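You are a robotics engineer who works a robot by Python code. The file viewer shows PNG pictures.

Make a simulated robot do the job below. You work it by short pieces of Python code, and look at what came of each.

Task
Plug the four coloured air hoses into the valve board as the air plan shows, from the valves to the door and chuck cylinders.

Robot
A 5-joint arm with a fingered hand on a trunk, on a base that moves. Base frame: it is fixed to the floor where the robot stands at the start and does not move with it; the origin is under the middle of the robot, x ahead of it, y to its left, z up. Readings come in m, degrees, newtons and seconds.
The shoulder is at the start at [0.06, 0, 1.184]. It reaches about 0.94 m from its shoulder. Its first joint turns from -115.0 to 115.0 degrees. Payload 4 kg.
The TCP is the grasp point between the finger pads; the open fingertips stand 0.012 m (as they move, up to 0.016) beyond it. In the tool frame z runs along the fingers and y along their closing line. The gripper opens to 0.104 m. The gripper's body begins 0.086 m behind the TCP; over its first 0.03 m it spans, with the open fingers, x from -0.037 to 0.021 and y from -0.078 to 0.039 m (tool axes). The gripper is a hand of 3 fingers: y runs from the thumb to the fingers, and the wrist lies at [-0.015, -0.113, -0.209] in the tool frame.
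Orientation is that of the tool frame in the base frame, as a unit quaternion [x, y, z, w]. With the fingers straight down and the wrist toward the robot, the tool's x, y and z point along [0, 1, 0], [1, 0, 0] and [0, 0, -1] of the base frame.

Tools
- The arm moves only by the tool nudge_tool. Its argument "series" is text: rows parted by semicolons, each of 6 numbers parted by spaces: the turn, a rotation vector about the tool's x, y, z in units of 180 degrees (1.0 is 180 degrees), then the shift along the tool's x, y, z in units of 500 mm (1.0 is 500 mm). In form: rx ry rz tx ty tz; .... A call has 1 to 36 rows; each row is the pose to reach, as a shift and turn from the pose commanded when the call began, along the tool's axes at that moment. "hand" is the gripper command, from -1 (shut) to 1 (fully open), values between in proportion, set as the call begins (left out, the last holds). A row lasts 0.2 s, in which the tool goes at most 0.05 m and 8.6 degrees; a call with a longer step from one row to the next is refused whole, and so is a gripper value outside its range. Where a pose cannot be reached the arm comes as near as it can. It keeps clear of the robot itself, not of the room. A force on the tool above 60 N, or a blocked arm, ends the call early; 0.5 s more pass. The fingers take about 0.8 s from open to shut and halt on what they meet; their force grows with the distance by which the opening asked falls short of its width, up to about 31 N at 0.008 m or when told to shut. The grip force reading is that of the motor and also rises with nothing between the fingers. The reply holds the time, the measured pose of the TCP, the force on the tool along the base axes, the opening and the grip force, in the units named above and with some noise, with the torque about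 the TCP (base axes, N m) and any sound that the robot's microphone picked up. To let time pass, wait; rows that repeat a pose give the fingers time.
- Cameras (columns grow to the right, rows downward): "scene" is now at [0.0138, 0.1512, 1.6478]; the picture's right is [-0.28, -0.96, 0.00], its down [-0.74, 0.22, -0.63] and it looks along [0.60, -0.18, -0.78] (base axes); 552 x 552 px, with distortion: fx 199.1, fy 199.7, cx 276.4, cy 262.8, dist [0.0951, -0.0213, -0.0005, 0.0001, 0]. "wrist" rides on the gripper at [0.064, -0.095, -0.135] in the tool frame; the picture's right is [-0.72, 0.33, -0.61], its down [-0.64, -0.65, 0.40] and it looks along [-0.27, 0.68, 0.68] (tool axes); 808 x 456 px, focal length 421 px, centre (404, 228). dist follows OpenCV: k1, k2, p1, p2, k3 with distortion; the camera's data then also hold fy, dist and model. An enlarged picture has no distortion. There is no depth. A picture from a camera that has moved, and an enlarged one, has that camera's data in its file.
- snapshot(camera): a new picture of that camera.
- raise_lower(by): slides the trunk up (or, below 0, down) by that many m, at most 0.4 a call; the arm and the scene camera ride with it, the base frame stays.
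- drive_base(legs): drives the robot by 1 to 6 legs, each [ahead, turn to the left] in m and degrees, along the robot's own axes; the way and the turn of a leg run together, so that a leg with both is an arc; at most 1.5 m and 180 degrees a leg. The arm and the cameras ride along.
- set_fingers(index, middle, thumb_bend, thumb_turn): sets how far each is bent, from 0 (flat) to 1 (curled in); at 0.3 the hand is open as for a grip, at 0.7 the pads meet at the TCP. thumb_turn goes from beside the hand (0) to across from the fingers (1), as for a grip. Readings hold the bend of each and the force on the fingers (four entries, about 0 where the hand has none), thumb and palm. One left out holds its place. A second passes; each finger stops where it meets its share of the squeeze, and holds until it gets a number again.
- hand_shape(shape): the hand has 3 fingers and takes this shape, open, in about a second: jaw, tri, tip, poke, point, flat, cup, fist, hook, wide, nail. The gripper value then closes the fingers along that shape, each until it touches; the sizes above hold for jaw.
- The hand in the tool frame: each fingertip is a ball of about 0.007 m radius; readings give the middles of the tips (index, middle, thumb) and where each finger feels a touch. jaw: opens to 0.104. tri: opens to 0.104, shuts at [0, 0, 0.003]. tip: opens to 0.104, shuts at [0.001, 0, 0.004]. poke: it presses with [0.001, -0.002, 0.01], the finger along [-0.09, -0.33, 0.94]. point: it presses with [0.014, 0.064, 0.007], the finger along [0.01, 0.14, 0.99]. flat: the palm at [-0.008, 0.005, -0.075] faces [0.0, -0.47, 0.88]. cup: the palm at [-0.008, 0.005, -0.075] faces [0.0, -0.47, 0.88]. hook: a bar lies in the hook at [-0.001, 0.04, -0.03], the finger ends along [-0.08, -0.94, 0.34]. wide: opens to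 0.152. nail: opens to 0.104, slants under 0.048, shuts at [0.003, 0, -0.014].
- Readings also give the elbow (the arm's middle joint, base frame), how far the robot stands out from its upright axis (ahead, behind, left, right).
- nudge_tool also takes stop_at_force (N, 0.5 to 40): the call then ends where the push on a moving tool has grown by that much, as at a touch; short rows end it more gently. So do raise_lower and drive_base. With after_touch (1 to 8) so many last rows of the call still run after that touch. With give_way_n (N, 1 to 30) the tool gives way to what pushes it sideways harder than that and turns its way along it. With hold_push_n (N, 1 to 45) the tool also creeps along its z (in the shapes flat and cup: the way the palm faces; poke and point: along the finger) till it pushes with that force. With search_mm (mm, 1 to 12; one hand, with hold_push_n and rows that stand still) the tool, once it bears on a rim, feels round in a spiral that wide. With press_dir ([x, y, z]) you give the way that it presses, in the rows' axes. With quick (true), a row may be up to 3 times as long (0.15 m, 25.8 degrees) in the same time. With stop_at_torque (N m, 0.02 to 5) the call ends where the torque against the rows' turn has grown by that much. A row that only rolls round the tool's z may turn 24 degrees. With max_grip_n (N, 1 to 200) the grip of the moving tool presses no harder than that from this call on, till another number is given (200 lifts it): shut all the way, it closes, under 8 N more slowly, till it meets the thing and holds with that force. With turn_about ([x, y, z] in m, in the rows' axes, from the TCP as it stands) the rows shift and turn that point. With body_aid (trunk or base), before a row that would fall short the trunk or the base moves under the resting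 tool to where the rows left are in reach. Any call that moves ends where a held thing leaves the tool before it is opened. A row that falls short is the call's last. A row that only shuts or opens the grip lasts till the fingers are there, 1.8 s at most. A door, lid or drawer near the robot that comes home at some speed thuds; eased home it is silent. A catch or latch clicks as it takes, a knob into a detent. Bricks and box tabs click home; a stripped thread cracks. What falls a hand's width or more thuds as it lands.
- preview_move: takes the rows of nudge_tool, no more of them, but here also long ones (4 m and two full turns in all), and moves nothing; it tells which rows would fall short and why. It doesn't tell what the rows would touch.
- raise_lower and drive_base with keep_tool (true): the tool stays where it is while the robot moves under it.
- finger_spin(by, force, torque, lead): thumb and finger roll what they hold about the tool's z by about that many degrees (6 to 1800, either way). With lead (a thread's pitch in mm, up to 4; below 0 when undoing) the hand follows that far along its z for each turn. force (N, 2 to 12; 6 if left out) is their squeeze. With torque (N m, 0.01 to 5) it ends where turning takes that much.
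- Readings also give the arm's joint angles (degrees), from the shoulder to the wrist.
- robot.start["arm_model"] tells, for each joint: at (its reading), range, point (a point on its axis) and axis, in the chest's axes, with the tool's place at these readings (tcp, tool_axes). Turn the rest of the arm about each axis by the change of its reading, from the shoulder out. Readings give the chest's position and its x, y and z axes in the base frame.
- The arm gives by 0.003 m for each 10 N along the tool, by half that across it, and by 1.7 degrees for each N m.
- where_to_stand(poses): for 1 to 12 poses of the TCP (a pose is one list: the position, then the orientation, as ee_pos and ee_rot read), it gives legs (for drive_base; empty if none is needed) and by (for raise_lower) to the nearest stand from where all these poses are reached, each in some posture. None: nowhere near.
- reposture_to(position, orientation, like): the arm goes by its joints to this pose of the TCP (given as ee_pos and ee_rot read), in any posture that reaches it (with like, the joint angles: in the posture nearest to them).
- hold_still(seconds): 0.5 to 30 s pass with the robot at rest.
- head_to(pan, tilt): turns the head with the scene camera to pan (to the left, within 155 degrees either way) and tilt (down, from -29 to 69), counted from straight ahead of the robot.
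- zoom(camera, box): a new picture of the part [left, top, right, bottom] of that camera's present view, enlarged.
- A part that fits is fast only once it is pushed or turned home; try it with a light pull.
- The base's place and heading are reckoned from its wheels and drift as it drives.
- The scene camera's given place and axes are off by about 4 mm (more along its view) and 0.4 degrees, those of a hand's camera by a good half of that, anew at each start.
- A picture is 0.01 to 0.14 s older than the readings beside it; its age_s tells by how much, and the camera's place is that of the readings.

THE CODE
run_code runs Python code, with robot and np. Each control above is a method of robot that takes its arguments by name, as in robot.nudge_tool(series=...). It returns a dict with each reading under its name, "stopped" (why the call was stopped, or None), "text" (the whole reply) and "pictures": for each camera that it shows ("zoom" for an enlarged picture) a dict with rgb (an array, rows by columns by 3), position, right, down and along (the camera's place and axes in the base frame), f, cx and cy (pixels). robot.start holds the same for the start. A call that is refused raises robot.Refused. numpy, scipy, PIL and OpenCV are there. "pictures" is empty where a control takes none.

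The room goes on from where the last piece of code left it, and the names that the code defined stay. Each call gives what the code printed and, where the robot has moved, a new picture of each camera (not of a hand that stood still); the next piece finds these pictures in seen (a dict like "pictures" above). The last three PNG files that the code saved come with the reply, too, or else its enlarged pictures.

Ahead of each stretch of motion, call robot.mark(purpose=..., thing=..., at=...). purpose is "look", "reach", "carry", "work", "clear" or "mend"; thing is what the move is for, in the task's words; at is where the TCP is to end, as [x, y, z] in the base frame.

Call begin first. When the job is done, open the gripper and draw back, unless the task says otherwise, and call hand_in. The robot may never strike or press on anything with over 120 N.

Request:
begin()

```text
The code runs in /workdir/runs/start0.
t: 0.0
ee_pos: [0.2186, -0.3522, 1.2014]
ee_rot: [0.982, 0.187, 0.003, -0.002]
ft_force: [-0.6, -1.1, 0.8]
moment: [-0.01, -0.02, -0.04]
opening: 0.1037
grasp_force: 0.0
shape: jaw
bend: [0.3, 0.3, 0.3, 0.97]
finger forces: [0.0, 0.0, 0.1, 0.0, 0.0, 0.0]
fingertips: [[0.0058, 0.0579, 0.0031], [-0.0109, 0.059, 0.004], [0.0004, -0.0591, 0.002]]
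joint angles: [68.0, -17.8, 0.0, 131.3, 0.0, 29.6, 0.6]
elbow: [0.036, 0.0641, 1.5174]
trunk travel left (down, up): [-0.697, 0.293]
robot x, y, heading: [-0.0008, -0.0016, -0.2]
stands out: [0.286, 0.286, 0.326, 0.43]
chest position: [0.0002, 0.0001, 1.1848]
chest axes: [[1.0, 0.0, 0.0], [0.0, 1.0, 0.0], [0.0, 0.0, 1.0]]
head pan, tilt: [-16.4, 50.9]
at 0 s; pictures: scene, wrist
```

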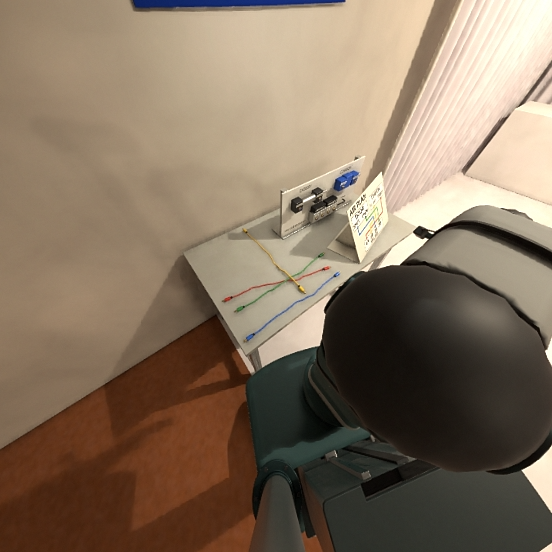

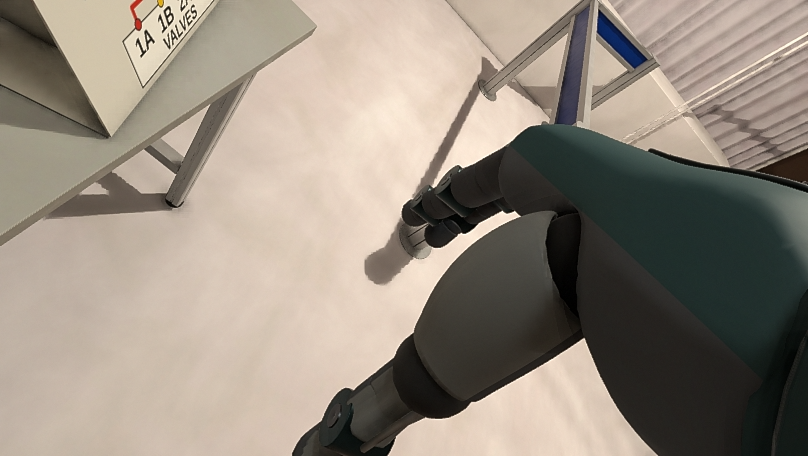

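```python
import json
from PIL import Image
s=robot.start
print({k:v for k,v in s.items() if k not in('pictures',)})
for k,v in s['pictures'].items(): print(k,{a:b for a,b in v.items() if a!='rgb'})
def save(p,name): Image.fromarray(p['rgb']).save(name)
z1=robot.zoom(camera='scene',box=[270,145,370,245]); print(z1.keys())
save(z1['pictures']['zoom'],'z1.png')
print({a:b for a,b in z1['pictures']['zoom'].items() if a!='rgb'}, z1['pictures']['zoom']['rgb'].shape)
z2=robot.zoom(camera='scene',box=[315,165,415,265]); save(z2['pictures']['zoom'],'z2.png')
z3=robot.zoom(camera='scene',box=[200,210,360,370]); save(z3['pictures']['zoom'],'z3.png')
```

```text
{'stopped': None, 'text': 't: 0.0\nee_pos: [0.2186, -0.3522, 1.2014]\nee_rot: [0.982, 0.187, 0.003, -0.002]\nft_force: [-0.6, -1.1, 0.8]\nmoment: [-0.01, -0.02, -0.04]\nopening: 0.1037\ngrasp_force: 0.0\nshape: jaw\nbend: [0.3, 0.3, 0.3, 0.97]\nfinger forces: [0.0, 0.0, 0.1, 0.0, 0.0, 0.0]\nfingertips: [[0.0058, 0.0579, 0.0031], [-0.0109, 0.059, 0.004], [0.0004, -0.0591, 0.002]]\njoint angles: [68.0, -17.8, 0.0, 131.3, 0.0, 29.6, 0.6]\nelbow: [0.036, 0.0641, 1.5174]\ntrunk travel left (down, up): [-0.697, 0.293]\nrobot x, y, heading: [-0.0008, -0.0016, -0.2]\nstands out: [0.286, 0.286, 0.326, 0.43]\nchest position: [0.0002, 0.0001, 1.1848]\nchest axes: [[1.0, 0.0, 0.0], [0.0, 1.0, 0.0], [0.0, 0.0, 1.0]]\nhead pan, tilt: [-16.4, 50.9]', 't': 0.0, 'ee_pos': [0.2186, -0.3522, 1.2014], 'ee_rot': [0.982, 0.187, 0.003, -0.002], 'ft_force': [-0.6, -1.1, 0.8], 'moment': [-0.01, -0.02, -0.04], 'opening': 0.1037, 'grasp_force': 0.0, 'shape': 'jaw', 'bend': [0.3, 0.3, 0.3, 0.97], 'finger forces': [0.0, 0.0, 0.1, 0.0, 0.0, 0.0], 'fingertips': [[0.0058, 0.0579, 0.0031], [-0.0109, 0.059, 0.004], [0.0004, -0.0591, 0.002]], 'joint angles':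 [68.0, -17.8, 0.0, 131.3, 0.0, 29.6, 0.6], 'elbow': [0.036, 0.0641, 1.5174], 'trunk travel left (down, up)': [-0.697, 0.293], 'robot x, y, heading': [-0.0008, -0.0016, -0.2], 'stands out': [0.286, 0.286, 0.326, 0.43], 'chest position': [0.0002, 0.0001, 1.1848], 'chest axes': [[1.0, 0.0, 0.0], [0.0, 1.0, 0.0], [0.0, 0.0, 1.0]], 'head pan, tilt': [-16.4, 50.9], 'arm_model': {'at': [68.02, -17.76, 0.0, 131.27, 0.0, 29.56, 0.6], 'range': [[-112.0, 112.0], [-18.0, 155.0], [0.0, 0.0], [2.0, 147.0], [0.0, 0.0], [-115.0, 115.0], [-172.0, 172.0]], 'point': [[0.06, 0.0, -0.0999], [0.06, -0.0001, 0.0001], [0.0484, 0.0287, 0.097], [0.0346, 0.0629, 0.3347], [0.0791, -0.0474, 0.3237], [0.1619, -0.2524, 0.2274], [0.1776, -0.2914, 0.1715]], 'axis': [[0.0, 0.0, -1.0], [0.9273, 0.3743, 0.0], [0.0, 0.0, 0.0], [0.9273, 0.3743, 0.0], [0.0, 0.0, 0.0], [0.9273, 0.3743, 0.0], [0.2248, -0.5571, -0.7994]], 'slides': [False, False, False, False, False, False, False], 'tcp': [0.2186, -0.3517, 0.0182], 'tool_axes': [[0.9304, 0.3665, 0.0063], [0.3665, -0.9304, -0.0014], [0.0053, 0.0036, -1.0]]}}
scene {'position': array([0.0138, 0.1512, 1.6478]), 'right': array([-0.2826, -0.9592,  0.    ]), 'down': array([-0.7447,  0.2194, -0.6304]), 'along': array([ 0.6047, -0.1782, -0.7763]), 'f': 199.1, 'cx': 276.4, 'cy': 262.8, 'fy': 199.7, 'dist': array([ 0.0951, -0.0213, -0.0005,  0.0001,  0.    ]), 'model': 'radial', 'age_s': 0.051}
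wrist {'position': array([ 0.2418, -0.2404,  1.339 ]), 'right': array([-0.5541, -0.5689,  0.6077]), 'down': array([-0.8324,  0.3742, -0.4087]), 'along': array([ 0.0052, -0.7324, -0.6809]), 'f': 421.4, 'cx': 404.0, 'cy': 228.0, 'age_s': 0.044}
dict_keys(['stopped', 'text', '5.62 times; it has an f, cx and cy of its own', 'pictures'])
{'position': array([0.0138, 0.1512, 1.6478]), 'right': array([-0.2826, -0.9592,  0.    ]), 'down': array([-0.7447,  0.2194, -0.6304]), 'along': array([ 0.6047, -0.1782, -0.7763]), 'f': 1119.3, 'cx': 35.8, 'cy': 645.4, 'age_s': 0.051} (552, 552, 3)
at 0 s; pictures: z1.png, z2.png, z3.png
```

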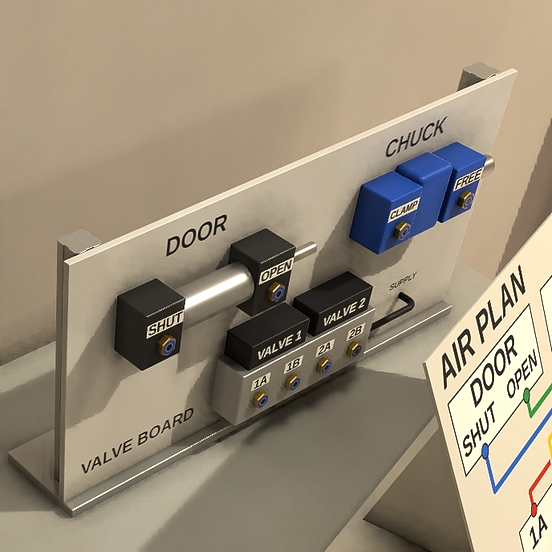

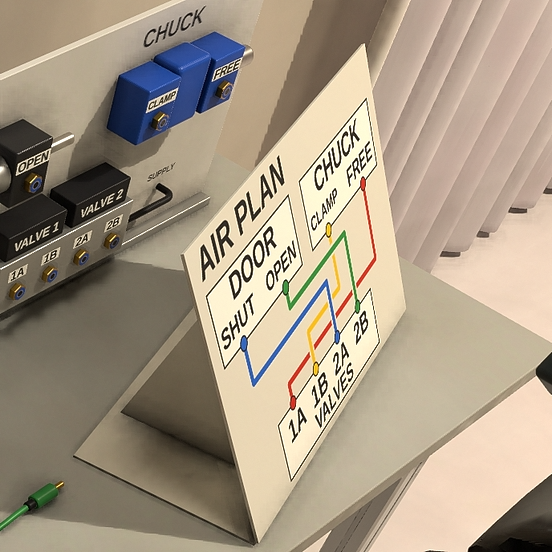

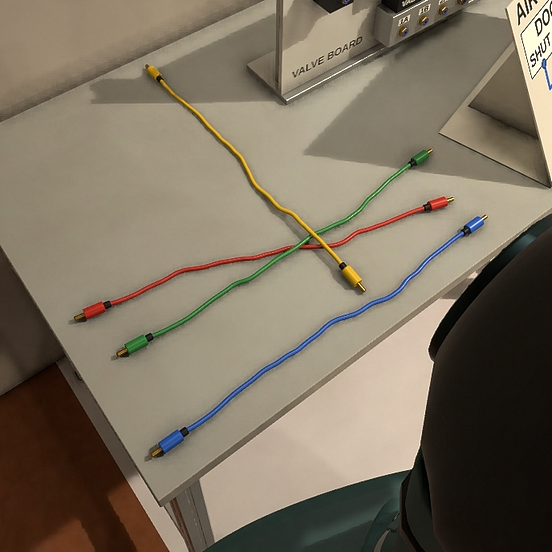

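```python
z=robot.zoom(camera='scene',box=[345,180,400,250]); save(z['pictures']['zoom'],'z1.png')
z=robot.zoom(camera='scene',box=[285,245,350,310]); save(z['pictures']['zoom'],'z2.png')
z=robot.zoom(camera='scene',box=[205,280,275,350]); save(z['pictures']['zoom'],'z3.png')
```

```text
at 0 s; pictures: z1.png, z2.png, z3.png
```

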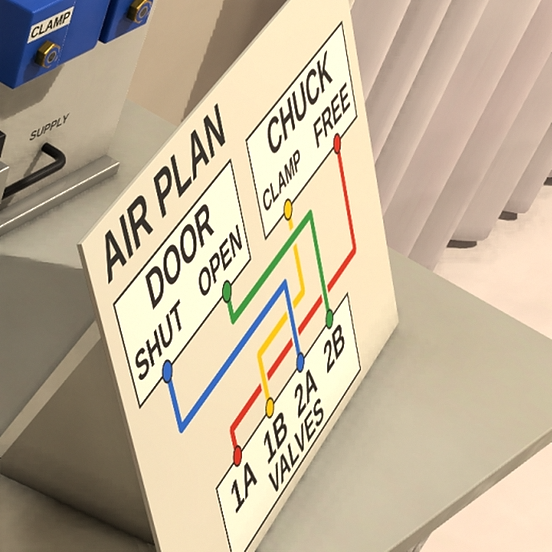

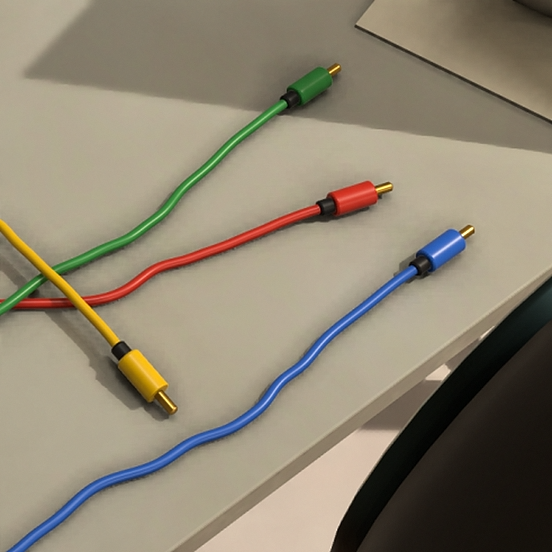

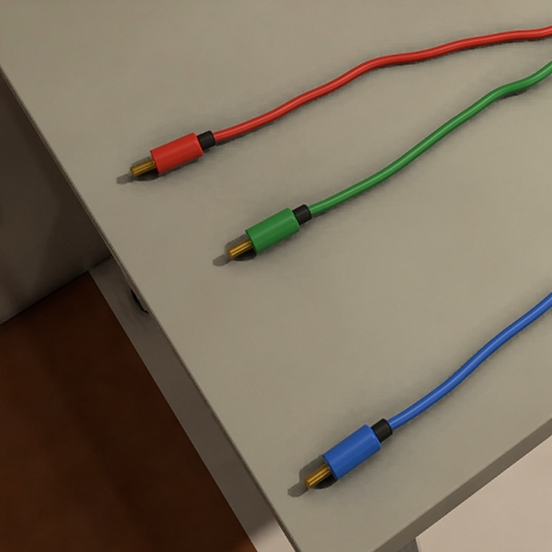

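```python
import cv2
from scipy.spatial.transform import Rotation as Rot
np.set_printoptions(precision=4,suppress=True,linewidth=150)
def ray(p,u,v):
    if 'dist' in p and p.get('dist') is not None:
        K=np.array([[p['f'],0,p['cx']],[0,p.get('fy',p['f']),p['cy']],[0,0,1]])
        x,y=cv2.undistortPoints(np.array([[[u,v]]],float),K,np.array(p['dist']))[0,0]
    else:
        x=(u-p['cx'])/p['f']; y=(v-p['cy'])/p.get('fy',p['f'])
    d=np.array(p['along'])+x*np.array(p['right'])+y*np.array(p['down'])
    return np.array(p['position'],float),d/np.linalg.norm(d)
def tri(rays):
    A=np.zeros((3,3));b=np.zeros(3)
    for o,d in rays:
        M=np.eye(3)-np.outer(d,d);A+=M;b+=M@o
    X=np.linalg.solve(A,b)
    return X,[float(np.linalg.norm((np.eye(3)-np.outer(d,d))@(X-o))) for o,d in rays]
def onz(p,u,v,z):
    o,d=ray(p,u,v); return o+d*(z-o[2])/d[2]
def proj(p,X):
    X=np.asarray(X,float)-p['position']
    c=np.array([X@p['right'],X@p['down'],X@p['along']])
    if 'dist' in p:
        K=np.array([[p['f'],0,p['cx']],[0,p.get('fy',p['f']),p['cy']],[0,0,1]])
        return cv2.projectPoints(c[None],np.zeros(3),np.zeros(3),K,np.array(p['dist']))[0][0,0]
    return np.array([p['cx']+p['f']*c[0]/c[2],p['cy']+p['f']*c[1]/c[2]])
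def Z(cam,box,name=None):
    p=robot.zoom(camera=cam,box=[float(b) for b in box])['pictures']['zoom']
    if name: save(p,name)
    return p
zs=Z('scene',[340,205,420,285],'z1.png')
zw=Z('wrist',[60,0,340,158],'z2.png')
print(zs['rgb'].shape,zw['rgb'].shape)
```

```text
(552, 552, 3) (456, 808, 3)
at 0 s; pictures: z1.png, z2.png
```

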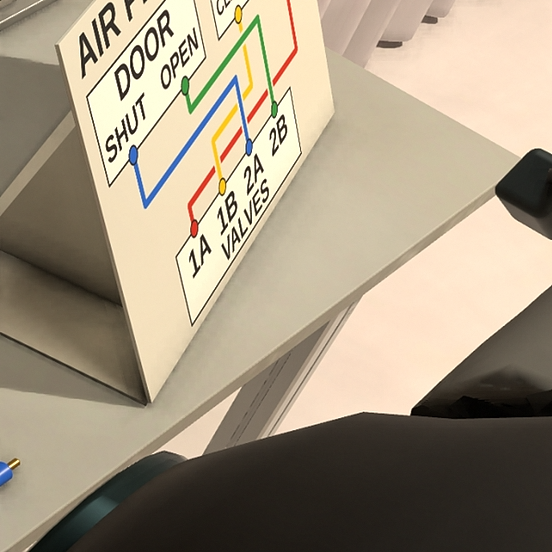

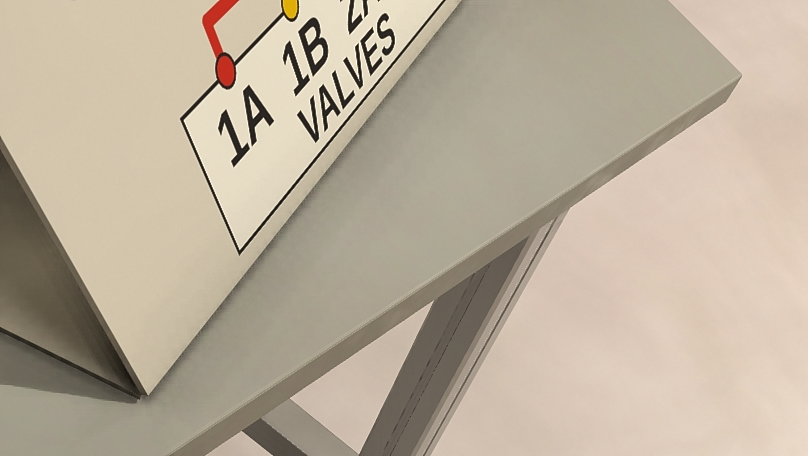

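```python
for n,a,b in [('corner',(149,403),(147,395)),('1A',(194,229),(226,70)),('1B',(222,186),(290,5)),('boxBL',(192,325),(240,253)),('boxTL',(176,254),(181,119))]:
    print(n,tri([ray(zs,*a),ray(zw,*b)]))
```

```text
corner (array([ 0.523 , -0.4479,  0.8347]), [0.0019551952101729015, 0.001955195210172827])
1A (array([ 0.612 , -0.5121,  0.9134]), [0.0011826456614259624, 0.0011826456614261241])
1B (array([ 0.6428, -0.5543,  0.9171]), [8.332012326620217e-05, 8.33201232660257e-05])
boxBL (array([ 0.5684, -0.5053,  0.8551]), [0.0016339691769300753, 0.0016339691769301594])
boxTL (array([ 0.5915, -0.4842,  0.9131]), [0.00014127100202549202, 0.000141271002025481])
at 0 s; pictures: none, as the robot has not moved
```

```python
def projN(p,X):
    X=np.asarray(X,float)-p['position']
    c=np.stack([X@p['right'],X@p['down'],X@p['along']],-1)
    x=c[...,0]/c[...,2];y=c[...,1]/c[...,2]
    if 'dist' in p:
        k1,k2,p1,p2,k3=p['dist'];r2=x*x+y*y;k=1+k1*r2+k2*r2**2+k3*r2**3
        x,y=x*k+2*p1*x*y+p2*(r2+2*x*x),y*k+p1*(r2+2*y*y)+2*p2*x*y
    return np.stack([p['cx']+p['f']*x,p['cy']+p.get('fy',p['f'])*y],-1)
def topmap(p,z,xr,yr,res=0.0015,name='top.png',grid=0.1):
    xs=np.arange(xr[1],xr[0],-res);ys=np.arange(yr[1],yr[0],-res)
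    X,Y=np.meshgrid(xs,ys,indexing='ij')
    uv=projN(p,np.stack([X,Y,np.full_like(X,z)],-1)).astype(np.float32)
    im=cv2.remap(p['rgb'],uv[...,0],uv[...,1],cv2.INTER_CUBIC)
    im=np.ascontiguousarray(im)
    for x in np.arange(np.ceil(xr[0]/grid)*grid,xr[1],grid):
        r=int((xr[1]-x)/res);cv2.line(im,(0,r),(im.shape[1],r),(0,255,255),1);cv2.putText(im,'%.2f'%x,(2,r-2),0,0.4,(0,255,255))
    for y in np.arange(np.ceil(yr[0]/grid)*grid,yr[1],grid):
        c=int((yr[1]-y)/res);cv2.line(im,(c,0),(c,im.shape[0]),(0,255,255),1);cv2.putText(im,'%.2f'%y,(c+2,12),0,0.4,(0,255,255))
    Image.fromarray(im).save(name)
za=Z('scene',[175,140,425,390],'z1.png')
topmap(za,0.833,(0.1,1.3),(-1.1,0.5),res=0.0016)
```

```text
at 0 s; pictures: z1.png, top.png
```

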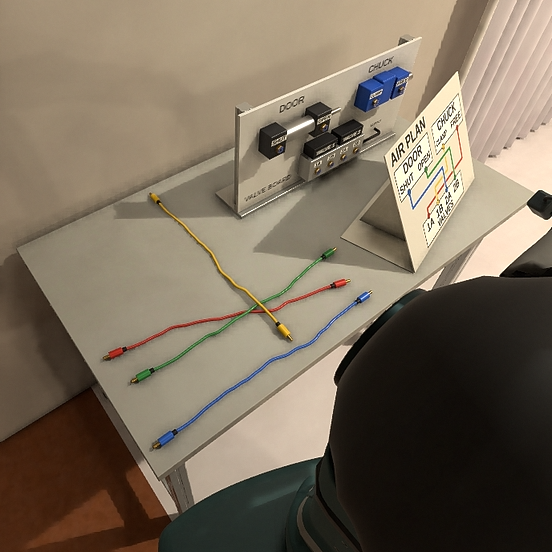

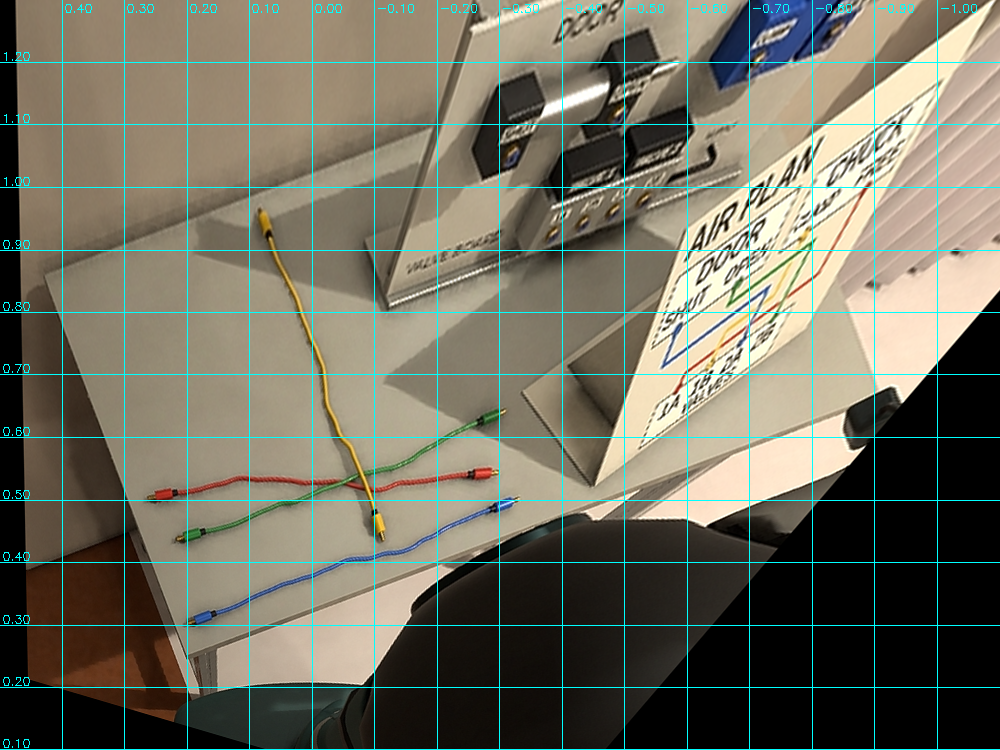

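```python
zb=Z('scene',[200,200,552,552],'z1.png')
zB=Z('scene',[272,150,368,246],'z2.png')
zV=Z('scene',[300,185,345,230],'z3.png')
print(robot.preview_move(series='0 0 0 0 0 0.1')['text'])
```

```text
every row is in reach
fingertips at the last pose, as now bent (base frame): [[0.246, -0.403, 1.15], [0.23, -0.41, 1.148], [0.197, -0.297, 1.151]]
at 0 s; pictures: scene, wrist, z1.png, z2.png, z3.png
```

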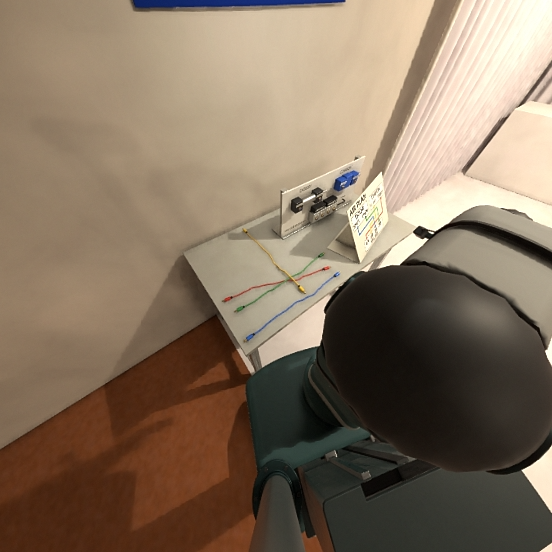

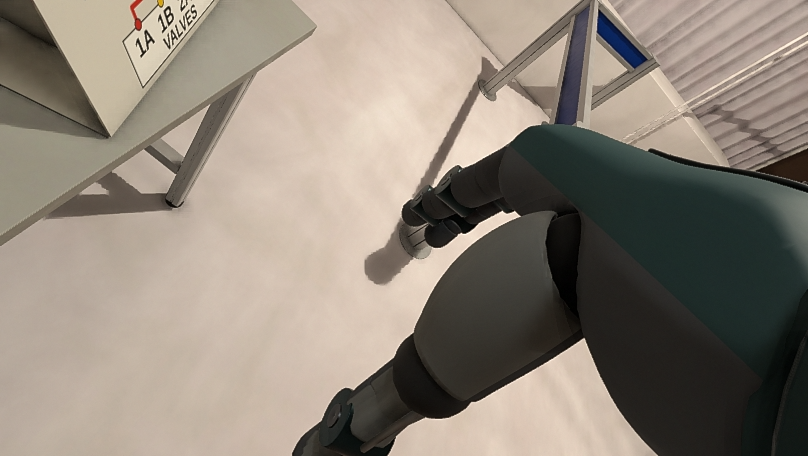

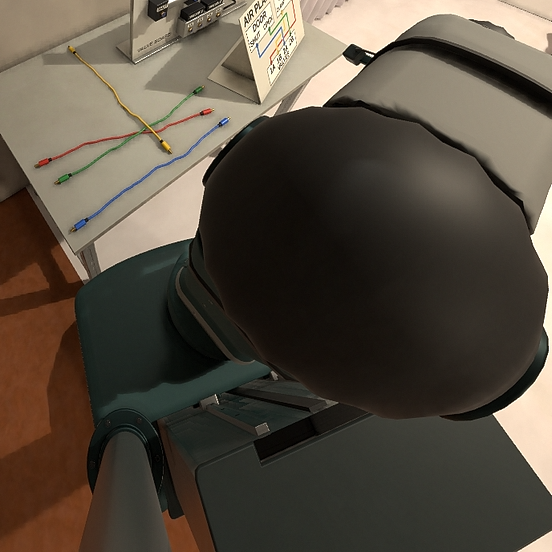

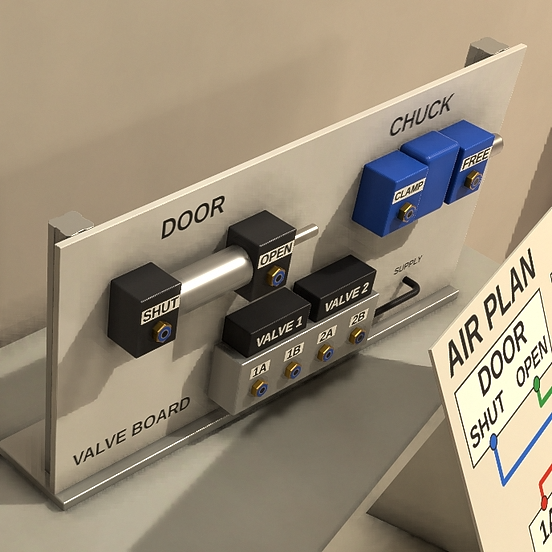

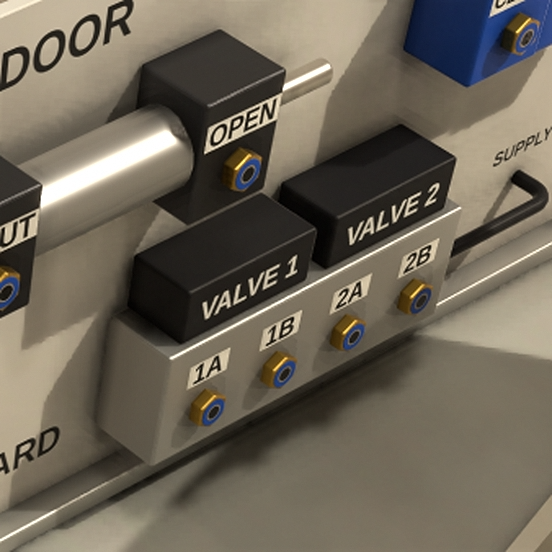

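```python
TZ=0.833
a=onz(zB,65,510,TZ); b=onz(zB,458,297,TZ)
print('foot',a,b,np.degrees(np.arctan2(*(a-b)[[1,0]]))-90)
# top edge direction (horizontal): intersect with any z
a2=onz(zB,57,246,1.1); b2=onz(zB,527,45,1.1); print('top',a2,b2,np.degrees(np.arctan2(*(a2-b2)[[1,0]]))-90)
c=onz(za,166,473,TZ); d=onz(za,520,206,TZ); e=onz(za,17,247,TZ); print('table',c,d,e,np.degrees(np.arctan2(*(c-d)[[1,0]]))-90,np.degrees(np.arctan2(*(e-c)[[1,0]])))
```

```text
foot [ 0.8023 -0.1219  0.833 ] [ 1.0132 -0.6789  0.833 ] 20.741564823410457
top [ 0.8456 -0.1213  1.1   ] [ 1.0633 -0.7015  1.1   ] 20.559495968031626
table [0.2541 0.1873 0.833 ] [ 0.6417 -0.8326  0.833 ] [0.8627 0.4276 0.833 ] 20.804352714803926 21.543309521541435
at 0 s; pictures: none, as the robot has not moved
```

```python
TH=np.radians(20.7)
U=np.array([np.cos(TH),np.sin(TH),0]);V=np.array([-np.sin(TH),np.cos(TH),0]);W=np.array([0,0,1.])
def T(X): X=np.asarray(X);return np.array([X@U,X@V,X@W])
def B(t): return t[0]*U+t[1]*V+t[2]*W
def onu(p,x,y,u):
    o,d=ray(p,x,y); return T(o+d*(u-o@U)/(d@U))
def onv(p,x,y,v):
    o,d=ray(p,x,y); return T(o+d*(v-o@V)/(d@V))
print('table',T(c),T(d),T(e))
print('foot',T(a),T(b), 'footback',T(onz(zB,0,467,TZ)))
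vl=T(a)[1]
print('board BL',onv(zB,61,490,vl),'TL',onv(zB,57,246,vl))
ub=onv(zB,61,490,vl)[0]
print('TR',onu(zB,527,45,ub))
# valve block: back top-left on board
bt=onu(zV,95,323,ub); print('block back TL',bt, 'front TL',onv(zV,163,363,bt[1]),'front BL',onv(zV,153,465,bt[1]))
uf=onv(zV,163,363,bt[1])[0]
print('front TR',onu(zV,461,205,uf))
for n,xy in dict(A1=(212,410),B1=(284,372),A2=(353,335),B2=(421,298)).items(): print(n,onu(zV,*xy,uf-0.01))
bt=onu(zV,132,258,ub);print('valve back TL',bt,onv(zV,184,293,bt[1]))
bt=onu(zB,108,281,ub);print('shut back TL',bt,onv(zB,140,303,bt[1]),onv(zB,141,357,bt[1])); ud=onv(zB,140,303,bt[1])[0]
print('SHUT',onu(zB,164,334,ud-0.01),'OPEN',onu(zB,280,278,ud-0.01))
bt=onu(zB,361,166,ub);print('clamp back TL',bt,onv(zB,393,185,bt[1])); ud=onv(zB,393,185,bt[1])[0]
print('CLAMP',onu(zB,410,214,ud-0.01),'FREE',onu(zB,476,183,ud-0.01))
print('plan',T(onz(za,415,272,TZ)),T(onz(za,341,237,TZ)),T(onz(zs,334,120,TZ)))
```

```text
table [0.3039 0.0854 0.833 ] [ 0.3059 -1.0057  0.833 ] [0.9582 0.0951 0.833 ]
foot [ 0.7074 -0.3976  0.833 ] [ 0.7078 -0.9932  0.833 ] footback [ 0.797  -0.3833  0.833 ]
board BL [ 0.7146 -0.3976  0.8546] TL [ 0.7298 -0.3976  1.1147]
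TR [ 0.7146 -0.9771  1.1258]
block back TL [ 0.7146 -0.577   0.9421] front TL [ 0.6703 -0.577   0.9466] front BL [ 0.6656 -0.577   0.8907]
front TR [ 0.6703 -0.7741  0.9487]
A1 [ 0.6603 -0.6054  0.9127]
B1 [ 0.6603 -0.6528  0.9123]
A2 [ 0.6603 -0.6995  0.9124]
B2 [ 0.6603 -0.7468  0.9128]
valve back TL [ 0.7146 -0.5954  0.9697] [ 0.6808 -0.5954  0.9703]
shut back TL [ 0.7146 -0.442   1.0722] [ 0.673  -0.442   1.0733] [ 0.6658 -0.442   1.0229]
SHUT [ 0.663  -0.464   1.0385] OPEN [ 0.663  -0.6038  1.0378]
clamp back TL [ 0.7146 -0.7553  1.0724] [ 0.6742 -0.7553  1.0712]
CLAMP [ 0.6642 -0.7805  1.0373] FREE [ 0.6642 -0.879   1.0357]
plan [ 0.3296 -0.6072  0.833 ] [ 0.51  -0.552  0.833] [ 0.4379 -1.      0.833 ]
at 0 s; pictures: none, as the robot has not moved
```

```python
def over(p,segs,name,scale=2,crop=None,col=(255,0,255)):
    im=cv2.resize(p['rgb'],None,fx=scale,fy=scale,interpolation=cv2.INTER_CUBIC)
    for s in segs:
        q=(projN(p,np.array(s))+0.5)*scale-0.5
        if len(s)==1: cv2.circle(im,tuple(int(round(x*16)) for x in q[0]),3*16,col,1,cv2.LINE_AA,4)
        for i in range(len(q)-1):
            cv2.line(im,tuple(int(round(x*16)) for x in q[i]),tuple(int(round(x*16)) for x in q[i+1]),col,1,cv2.LINE_AA,4)
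    if crop is not None: im=im[crop[1]*scale:crop[3]*scale,crop[0]*scale:crop[2]*scale]
    Image.fromarray(im).save(name)
segs=[[B([0.7146,-0.3976,0.833]),B([0.7146,-0.3976,1.12])],[B([0.7146,-0.9771,0.833]),B([0.7146,-0.9771,1.126])],[B([0.6703,-0.577,0.85]),B([0.6703,-0.577,0.95])]]
over(zB,segs,'z1.png')
```

```text
at 0 s; pictures: z1.png
```

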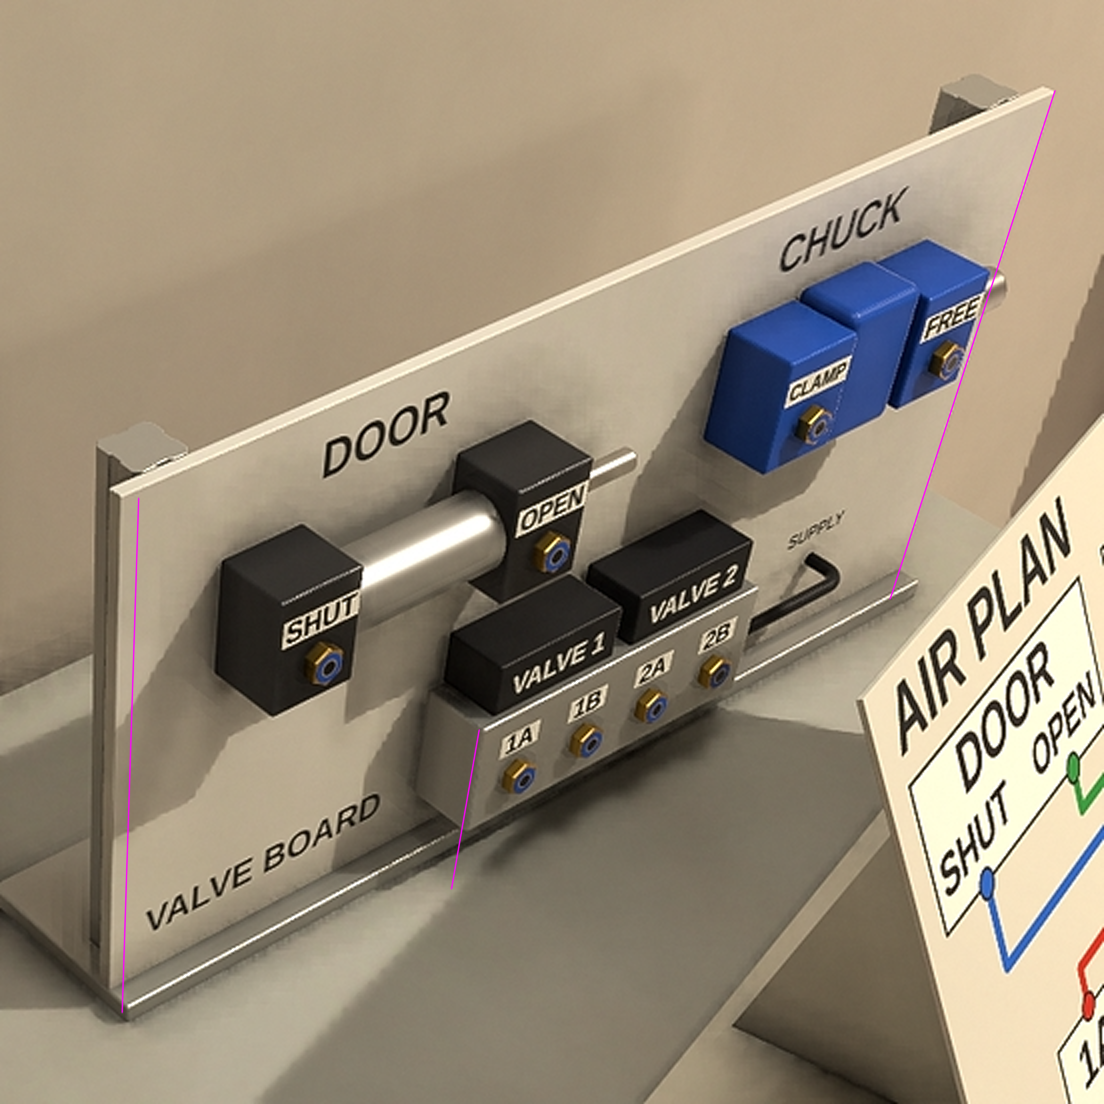

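```python
zf=Z('wrist',[340,110,620,268],'z1.png')
zc=Z('scene',[405,195,485,275],'z2.png')
AM=robot.start['arm_model']
JI=[0,1,3,5,6]
Q0=np.array(AM['at'])[JI]; PT=np.array(AM['point'])[JI]; AX=np.array(AM['axis'])[JI]; AX/=np.linalg.norm(AX,axis=1)[:,None]
LIM=np.array(AM['range'])[JI]
R0=np.array(AM['tool_axes']).T; u_,_,vt_=np.linalg.svd(R0); R0=u_@vt_; P0=np.array(AM['tcp'])
def rotm(ax,deg):
    t=np.radians(deg);K=np.array([[0,-ax[2],ax[1]],[ax[2],0,-ax[0]],[-ax[1],ax[0],0]]);return np.eye(3)+np.sin(t)*K+(1-np.cos(t))*K@K
def fk_chest(q):
    R=np.eye(3);t=np.zeros(3);pts=[]
    for i in range(5):
        pts.append(R@PT[i]+t)
        Ri=rotm(AX[i],q[i]-Q0[i]); t=t+R@(PT[i]-Ri@PT[i]); R=R@Ri
    return R@P0+t,R@R0,np.array(pts)
p,R,pts=fk_chest([0,0,90,0,0]);print(p,R,pts,sep='\n')
print('roll axis in tool',R0.T@AX[4],'roll point in tool',R0.T@(PT[4]-P0),'wrist',R0.T@(PT[3]-P0))
Rt=Rot.from_quat(s['ee_rot'] if isinstance(s,dict) else robot.start['ee_rot']).as_matrix(); Pt=np.array(robot.start['ee_pos'])
pw=robot.start['pictures']['wrist']
print(Rt.T@(pw['position']-Pt),Rt.T@pw['right'],Rt.T@pw['down'],Rt.T@pw['along'])
for tip in robot.start['fingertips']: print(proj(zf,Pt+Rt@np.array(tip)),proj(pw,Pt+Rt@np.array(tip)))
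```

```text
[0.6874 0.0151 0.3414]
[[ 0.      0.6019  0.7985]
 [ 1.     -0.      0.    ]
 [ 0.      0.7985 -0.6019]]
[[ 0.06    0.     -0.0999]
 [ 0.0601 -0.      0.0001]
 [ 0.0975 -0.      0.3395]
 [ 0.4521  0.      0.3767]
 [ 0.522  -0.      0.3767]]
roll axis in tool [-0.      0.6019  0.7986] roll point in tool [-0.0151 -0.0713 -0.1533] wrist [-0.015  -0.1135 -0.2091]
[ 0.0636 -0.0958 -0.1369] [-0.7203  0.3237 -0.6134] [-0.6393 -0.6528  0.4063] [-0.2689  0.685   0.6772]
[215.7298 303.6637] [414.7524 215.2356]
[279.8797 361.3188] [436.9814 235.2141]
[-63.5594 990.8729] [317.9738 453.3656]
at 0 s; pictures: z1.png, z2.png
```

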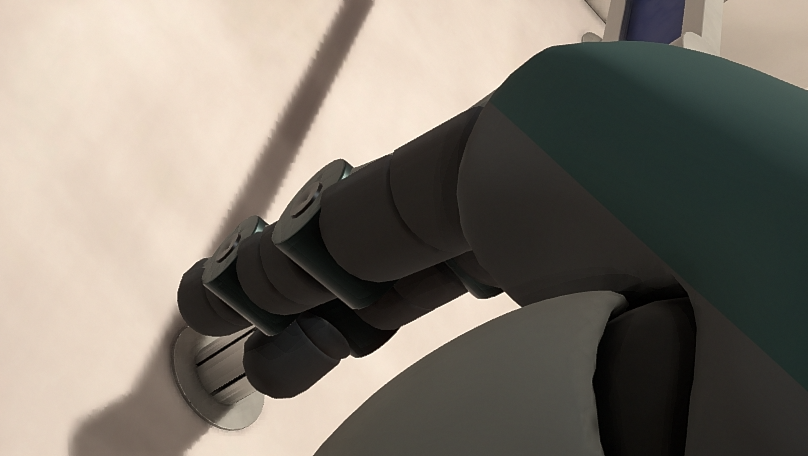

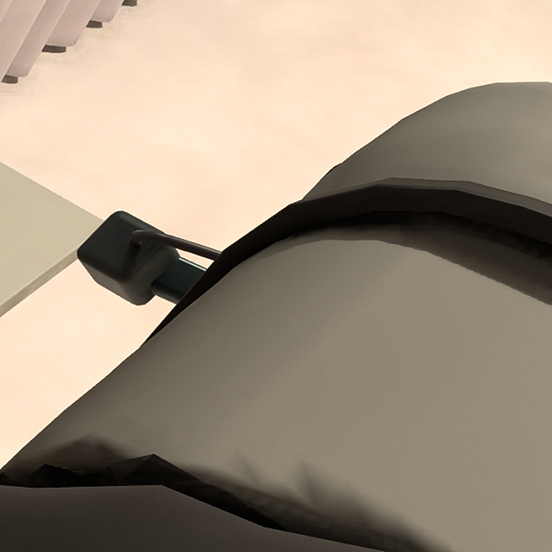

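```python
def toolx(p,u,v,x,Pt=Pt,Rt=Rt):
    o,d=ray(p,u,v);o=Rt.T@(o-Pt);d=Rt.T@d;return o+d*(x-o[0])/d[0]
for x in (0.013,0.015,0.017): print(x,toolx(zf,228,247,x),toolx(zf,308,197,x),toolx(pw,336,414,x-0.006))
o,d=ray(zc,128,258); X=pw['position']; t=(X-o)@d; print(t,Rt.T@(o+d*t-Pt), 95/zc['f']*((X-o)@zc['along']))
zp=Z('scene',[322,165,402,270],'z1.png')
zy=Z('scene',[285,272,320,307],'z2.png')
```

```text
0.013 [ 0.013   0.0581 -0.0082] [ 0.013   0.055  -0.0293] [ 0.007  -0.051  -0.0126]
0.015 [ 0.015   0.052  -0.0133] [ 0.015   0.0491 -0.0335] [ 0.009  -0.0526 -0.017 ]
0.017 [ 0.017   0.0459 -0.0184] [ 0.017   0.0431 -0.0378] [ 0.011  -0.0542 -0.0214]
0.5483384148057211 [ 0.0661 -0.0943 -0.1398] 0.029650296637365698
at 0 s; pictures: z1.png, z2.png
```

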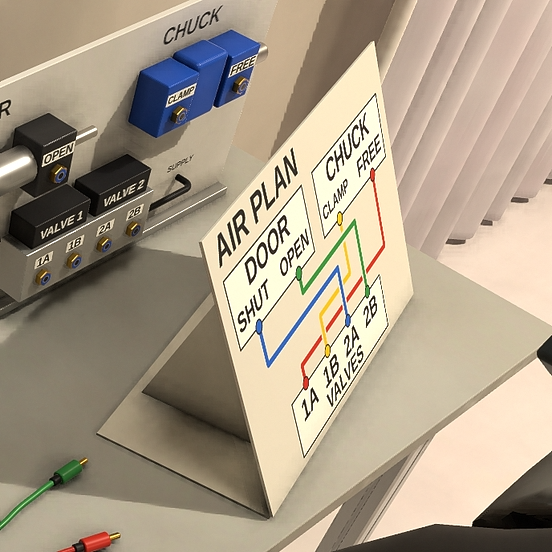

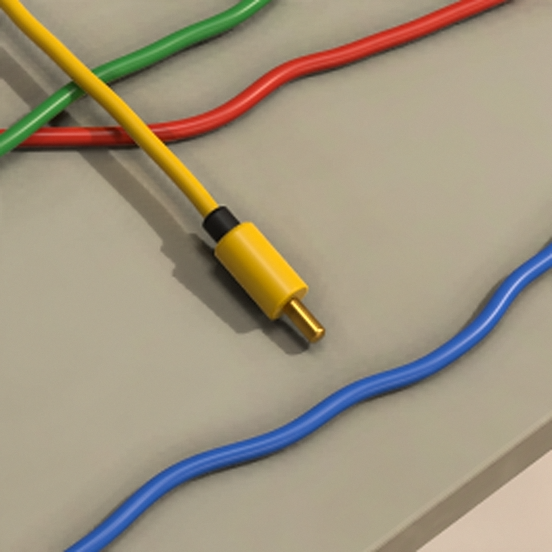

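```python
zc_=TZ+0.009
def dm(p,a,b,z=zc_): 
    X=onz(p,*a,z); return np.hypot(a[0]-b[0],a[1]-b[1])/p['f']*((X-p['position'])@p['along'])
print('body dia',dm(zy,(232,271),(270,244)),'nozzle',dm(zy,(297,325),(312,313)),'collar',dm(zy,(207,229),(232,211)),'hose',dm(zy,(150,155),(165,144)))
P=[onz(zy,*xy,zc_) for xy in [(214,213),(232,238),(291,302),(318,335)]]
print([T(p) for p in P],[np.linalg.norm(P[i+1]-P[i]) for i in range(3)])
A=T(onz(zp,272,517,TZ));C=T(onz(zp,413,297,TZ));Bk=T(onz(zp,96,436,TZ));print(A,C,Bk)
e=(C-A)/np.linalg.norm(C-A)
def onplane(p,x,y,n,X0):
    o,d=ray(p,x,y);o=T(o);d=T(d);return o+d*((X0-o)@n)/(d@n)
PTL=onplane(zp,201,243,e,A);PTR=onplane(zp,374,41,e,C);print(PTL,PTR,np.linalg.norm(C-A))
o,d=ray(zp,141,394);print('fin back',T(onz(zp,141,394,TZ+0.003)),T(onz(zp,250,442,TZ+0.003)))
```

```text
body dia 0.013854814243887634 nozzle 0.005638522971624279 collar 0.00924625496385598 hose 0.005681762959857774
[array([ 0.4138, -0.2588,  0.842 ]), array([ 0.4039, -0.2573,  0.842 ]), array([ 0.3767, -0.2565,  0.842 ]), array([ 0.3636, -0.2553,  0.842 ])] [np.float64(0.01004007972341094), np.float64(0.027194221169954177), np.float64(0.013154368686344169)]
[ 0.329 -0.605  0.833] [ 0.4408 -1.004   0.833 ] [ 0.5082 -0.547   0.833 ]
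[ 0.4722 -0.5649  1.0889] [ 0.5853 -0.9635  1.094 ] 0.41438042631055505
fin back [ 0.5207 -0.6277  0.836 ] [ 0.4051 -0.6647  0.836 ]
at 0 s; pictures: none, as the robot has not moved
```

```python
import time
zl=Z('scene',[225,330,285,390],'z1.png')
V0=dict(zB=zB,zV=zV,zp=zp,za=za)
robot.mark(purpose='look',thing='floor behind the robot before driving to the valve board',at=[0.2186,-0.3522,1.2014])
r=robot.head_to(pan=150,tilt=55); print(r['text'])
```

```text
t: 2.9
ee_pos: [0.2186, -0.3522, 1.2014]
ee_rot: [0.982, 0.187, 0.003, -0.002]
ft_force: [-0.4, -0.2, 0.1]
moment: [0.01, 0.02, 0.01]
opening: 0.1037
grasp_force: 0.0
shape: jaw
bend: [0.3, 0.3, 0.3, 0.97]
finger forces: [0.0, 0.1, 0.1, 0.0, 0.0, 0.0]
fingertips: [[0.0058, 0.0579, 0.0031], [-0.0109, 0.059, 0.004], [0.0004, -0.0591, 0.002]]
joint angles: [68.0, -17.8, 0.0, 131.3, 0.0, 29.6, 0.6]
elbow: [0.036, 0.0641, 1.5174]
trunk travel left (down, up): [-0.697, 0.293]
robot x, y, heading: [-0.0008, -0.0016, -0.2]
stands out: [0.286, 0.286, 0.326, 0.43]
chest position: [0.0002, 0.0, 1.1848]
chest axes: [[1.0, 0.0, 0.0], [0.0, 1.0, 0.0], [0.0, 0.0, 1.0]]
head pan, tilt: [150.0, 55.0]
at 3 s; pictures: scene, wrist, z1.png
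```

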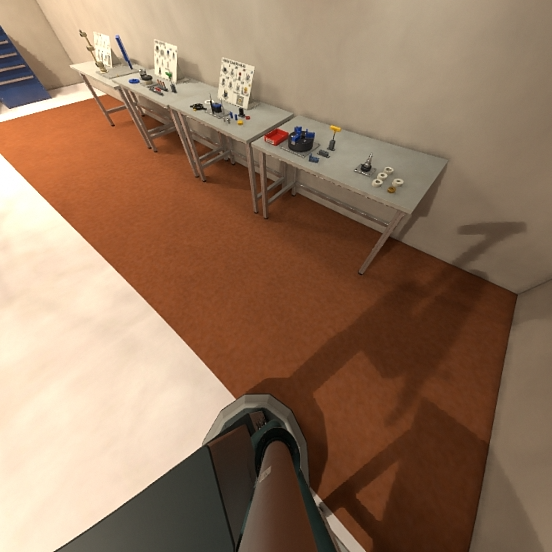

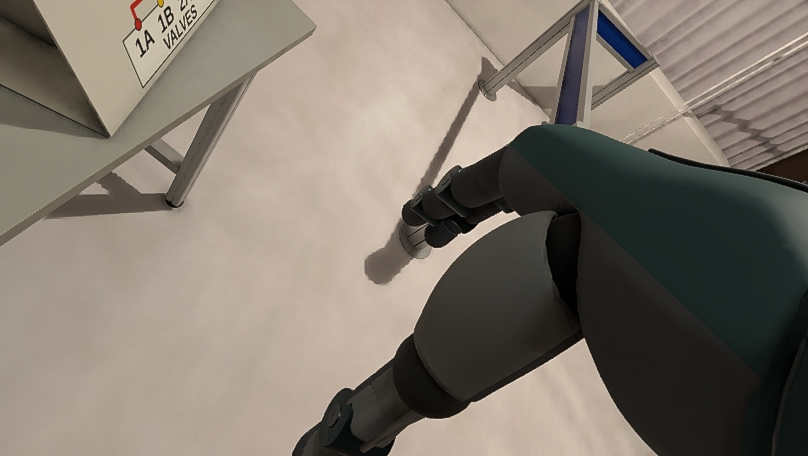

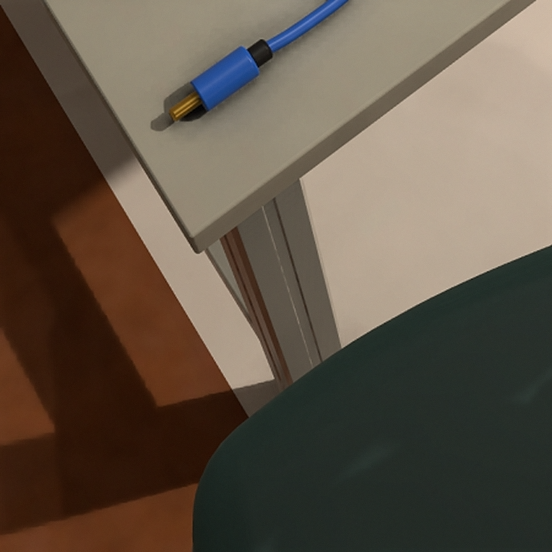

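```python
zk=Z('scene',[190,380,350,540],'z1.png')
ps=seen['scene']; print({a:b for a,b in ps.items() if a!='rgb'})
for z in (0.05,0.15,0.25,0.35):
    print(z,[onz(ps,*xy,z)[:2] for xy in [(203,445),(219,410),(245,394),(268,394),(292,410),(307,445),(309,487)]])
for xy in [(300,180),(342,346),(236,230),(290,385),(224,236),(278,385)]:
    print(xy,[T(onz(zl,*xy,z)) for z in (0.8,0.6,0.4)])
# right front leg foot in the start wrist picture
print(T(onz(pw,173,205,0.0)))
```

```text
{'position': array([-0.123 ,  0.2094,  1.6424]), 'right': array([0.5004, 0.8658, 0.    ]), 'down': array([ 0.7095, -0.41  , -0.5731]), 'along': array([-0.4962,  0.2868, -0.8195]), 'f': 199.1, 'cx': 276.4, 'cy': 262.8, 'fy': 199.7, 'dist': array([ 0.0951, -0.0213, -0.0005,  0.0001,  0.    ]), 'model': 'radial', 'age_s': 0.046}
0.05 [array([-0.1974, -0.2334]), array([-0.2977, -0.1038]), array([-0.2876,  0.0679]), array([-0.2116,  0.1972]), array([-0.0665,  0.2896]), array([0.1046, 0.281 ]), array([0.2354, 0.1994])]
0.15 [array([-0.1928, -0.2056]), array([-0.2867, -0.0841]), array([-0.2773,  0.0768]), array([-0.206,  0.198]), array([-0.07  ,  0.2846]), array([0.0903, 0.2765]), array([0.2129, 0.2   ])]
0.25 [array([-0.1881, -0.1778]), array([-0.2758, -0.0644]), array([-0.2669,  0.0857]), array([-0.2005,  0.1988]), array([-0.0736,  0.2796]), array([0.076, 0.272]), array([0.1904, 0.2006])]
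0.35 [array([-0.1834, -0.15  ]), array([-0.2648, -0.0448]), array([-0.2566,  0.0945]), array([-0.1949,  0.1995]), array([-0.0771,  0.2745]), array([0.0617, 0.2675]), array([0.1679, 0.2013])]
(300, 180) [array([0.3077, 0.0484, 0.8   ]), array([0.3646, 0.0276, 0.6   ]), array([0.4216, 0.0068, 0.4   ])]
(342, 346) [array([0.2422, 0.0713, 0.8   ]), array([0.2837, 0.0559, 0.6   ]), array([0.3252, 0.0405, 0.4   ])]
(236, 230) [array([0.3071, 0.0818, 0.8   ]), array([0.3639, 0.0689, 0.6   ]), array([0.4207, 0.056 , 0.4   ])]
(290, 385) [array([0.2431, 0.0965, 0.8   ]), array([0.2848, 0.0871, 0.6   ]), array([0.3265, 0.0777, 0.4   ])]
(224, 236) [array([0.3082, 0.0873, 0.8   ]), array([0.3652, 0.0756, 0.6   ]), array([0.4223, 0.064 , 0.4   ])]
(278, 385) [array([0.246 , 0.1005, 0.8   ]), array([0.2884, 0.0919, 0.6   ]), array([0.3308, 0.0834, 0.4   ])]
[ 0.3783 -1.0364  0.    ]
at 3 s; pictures: z1.png
```

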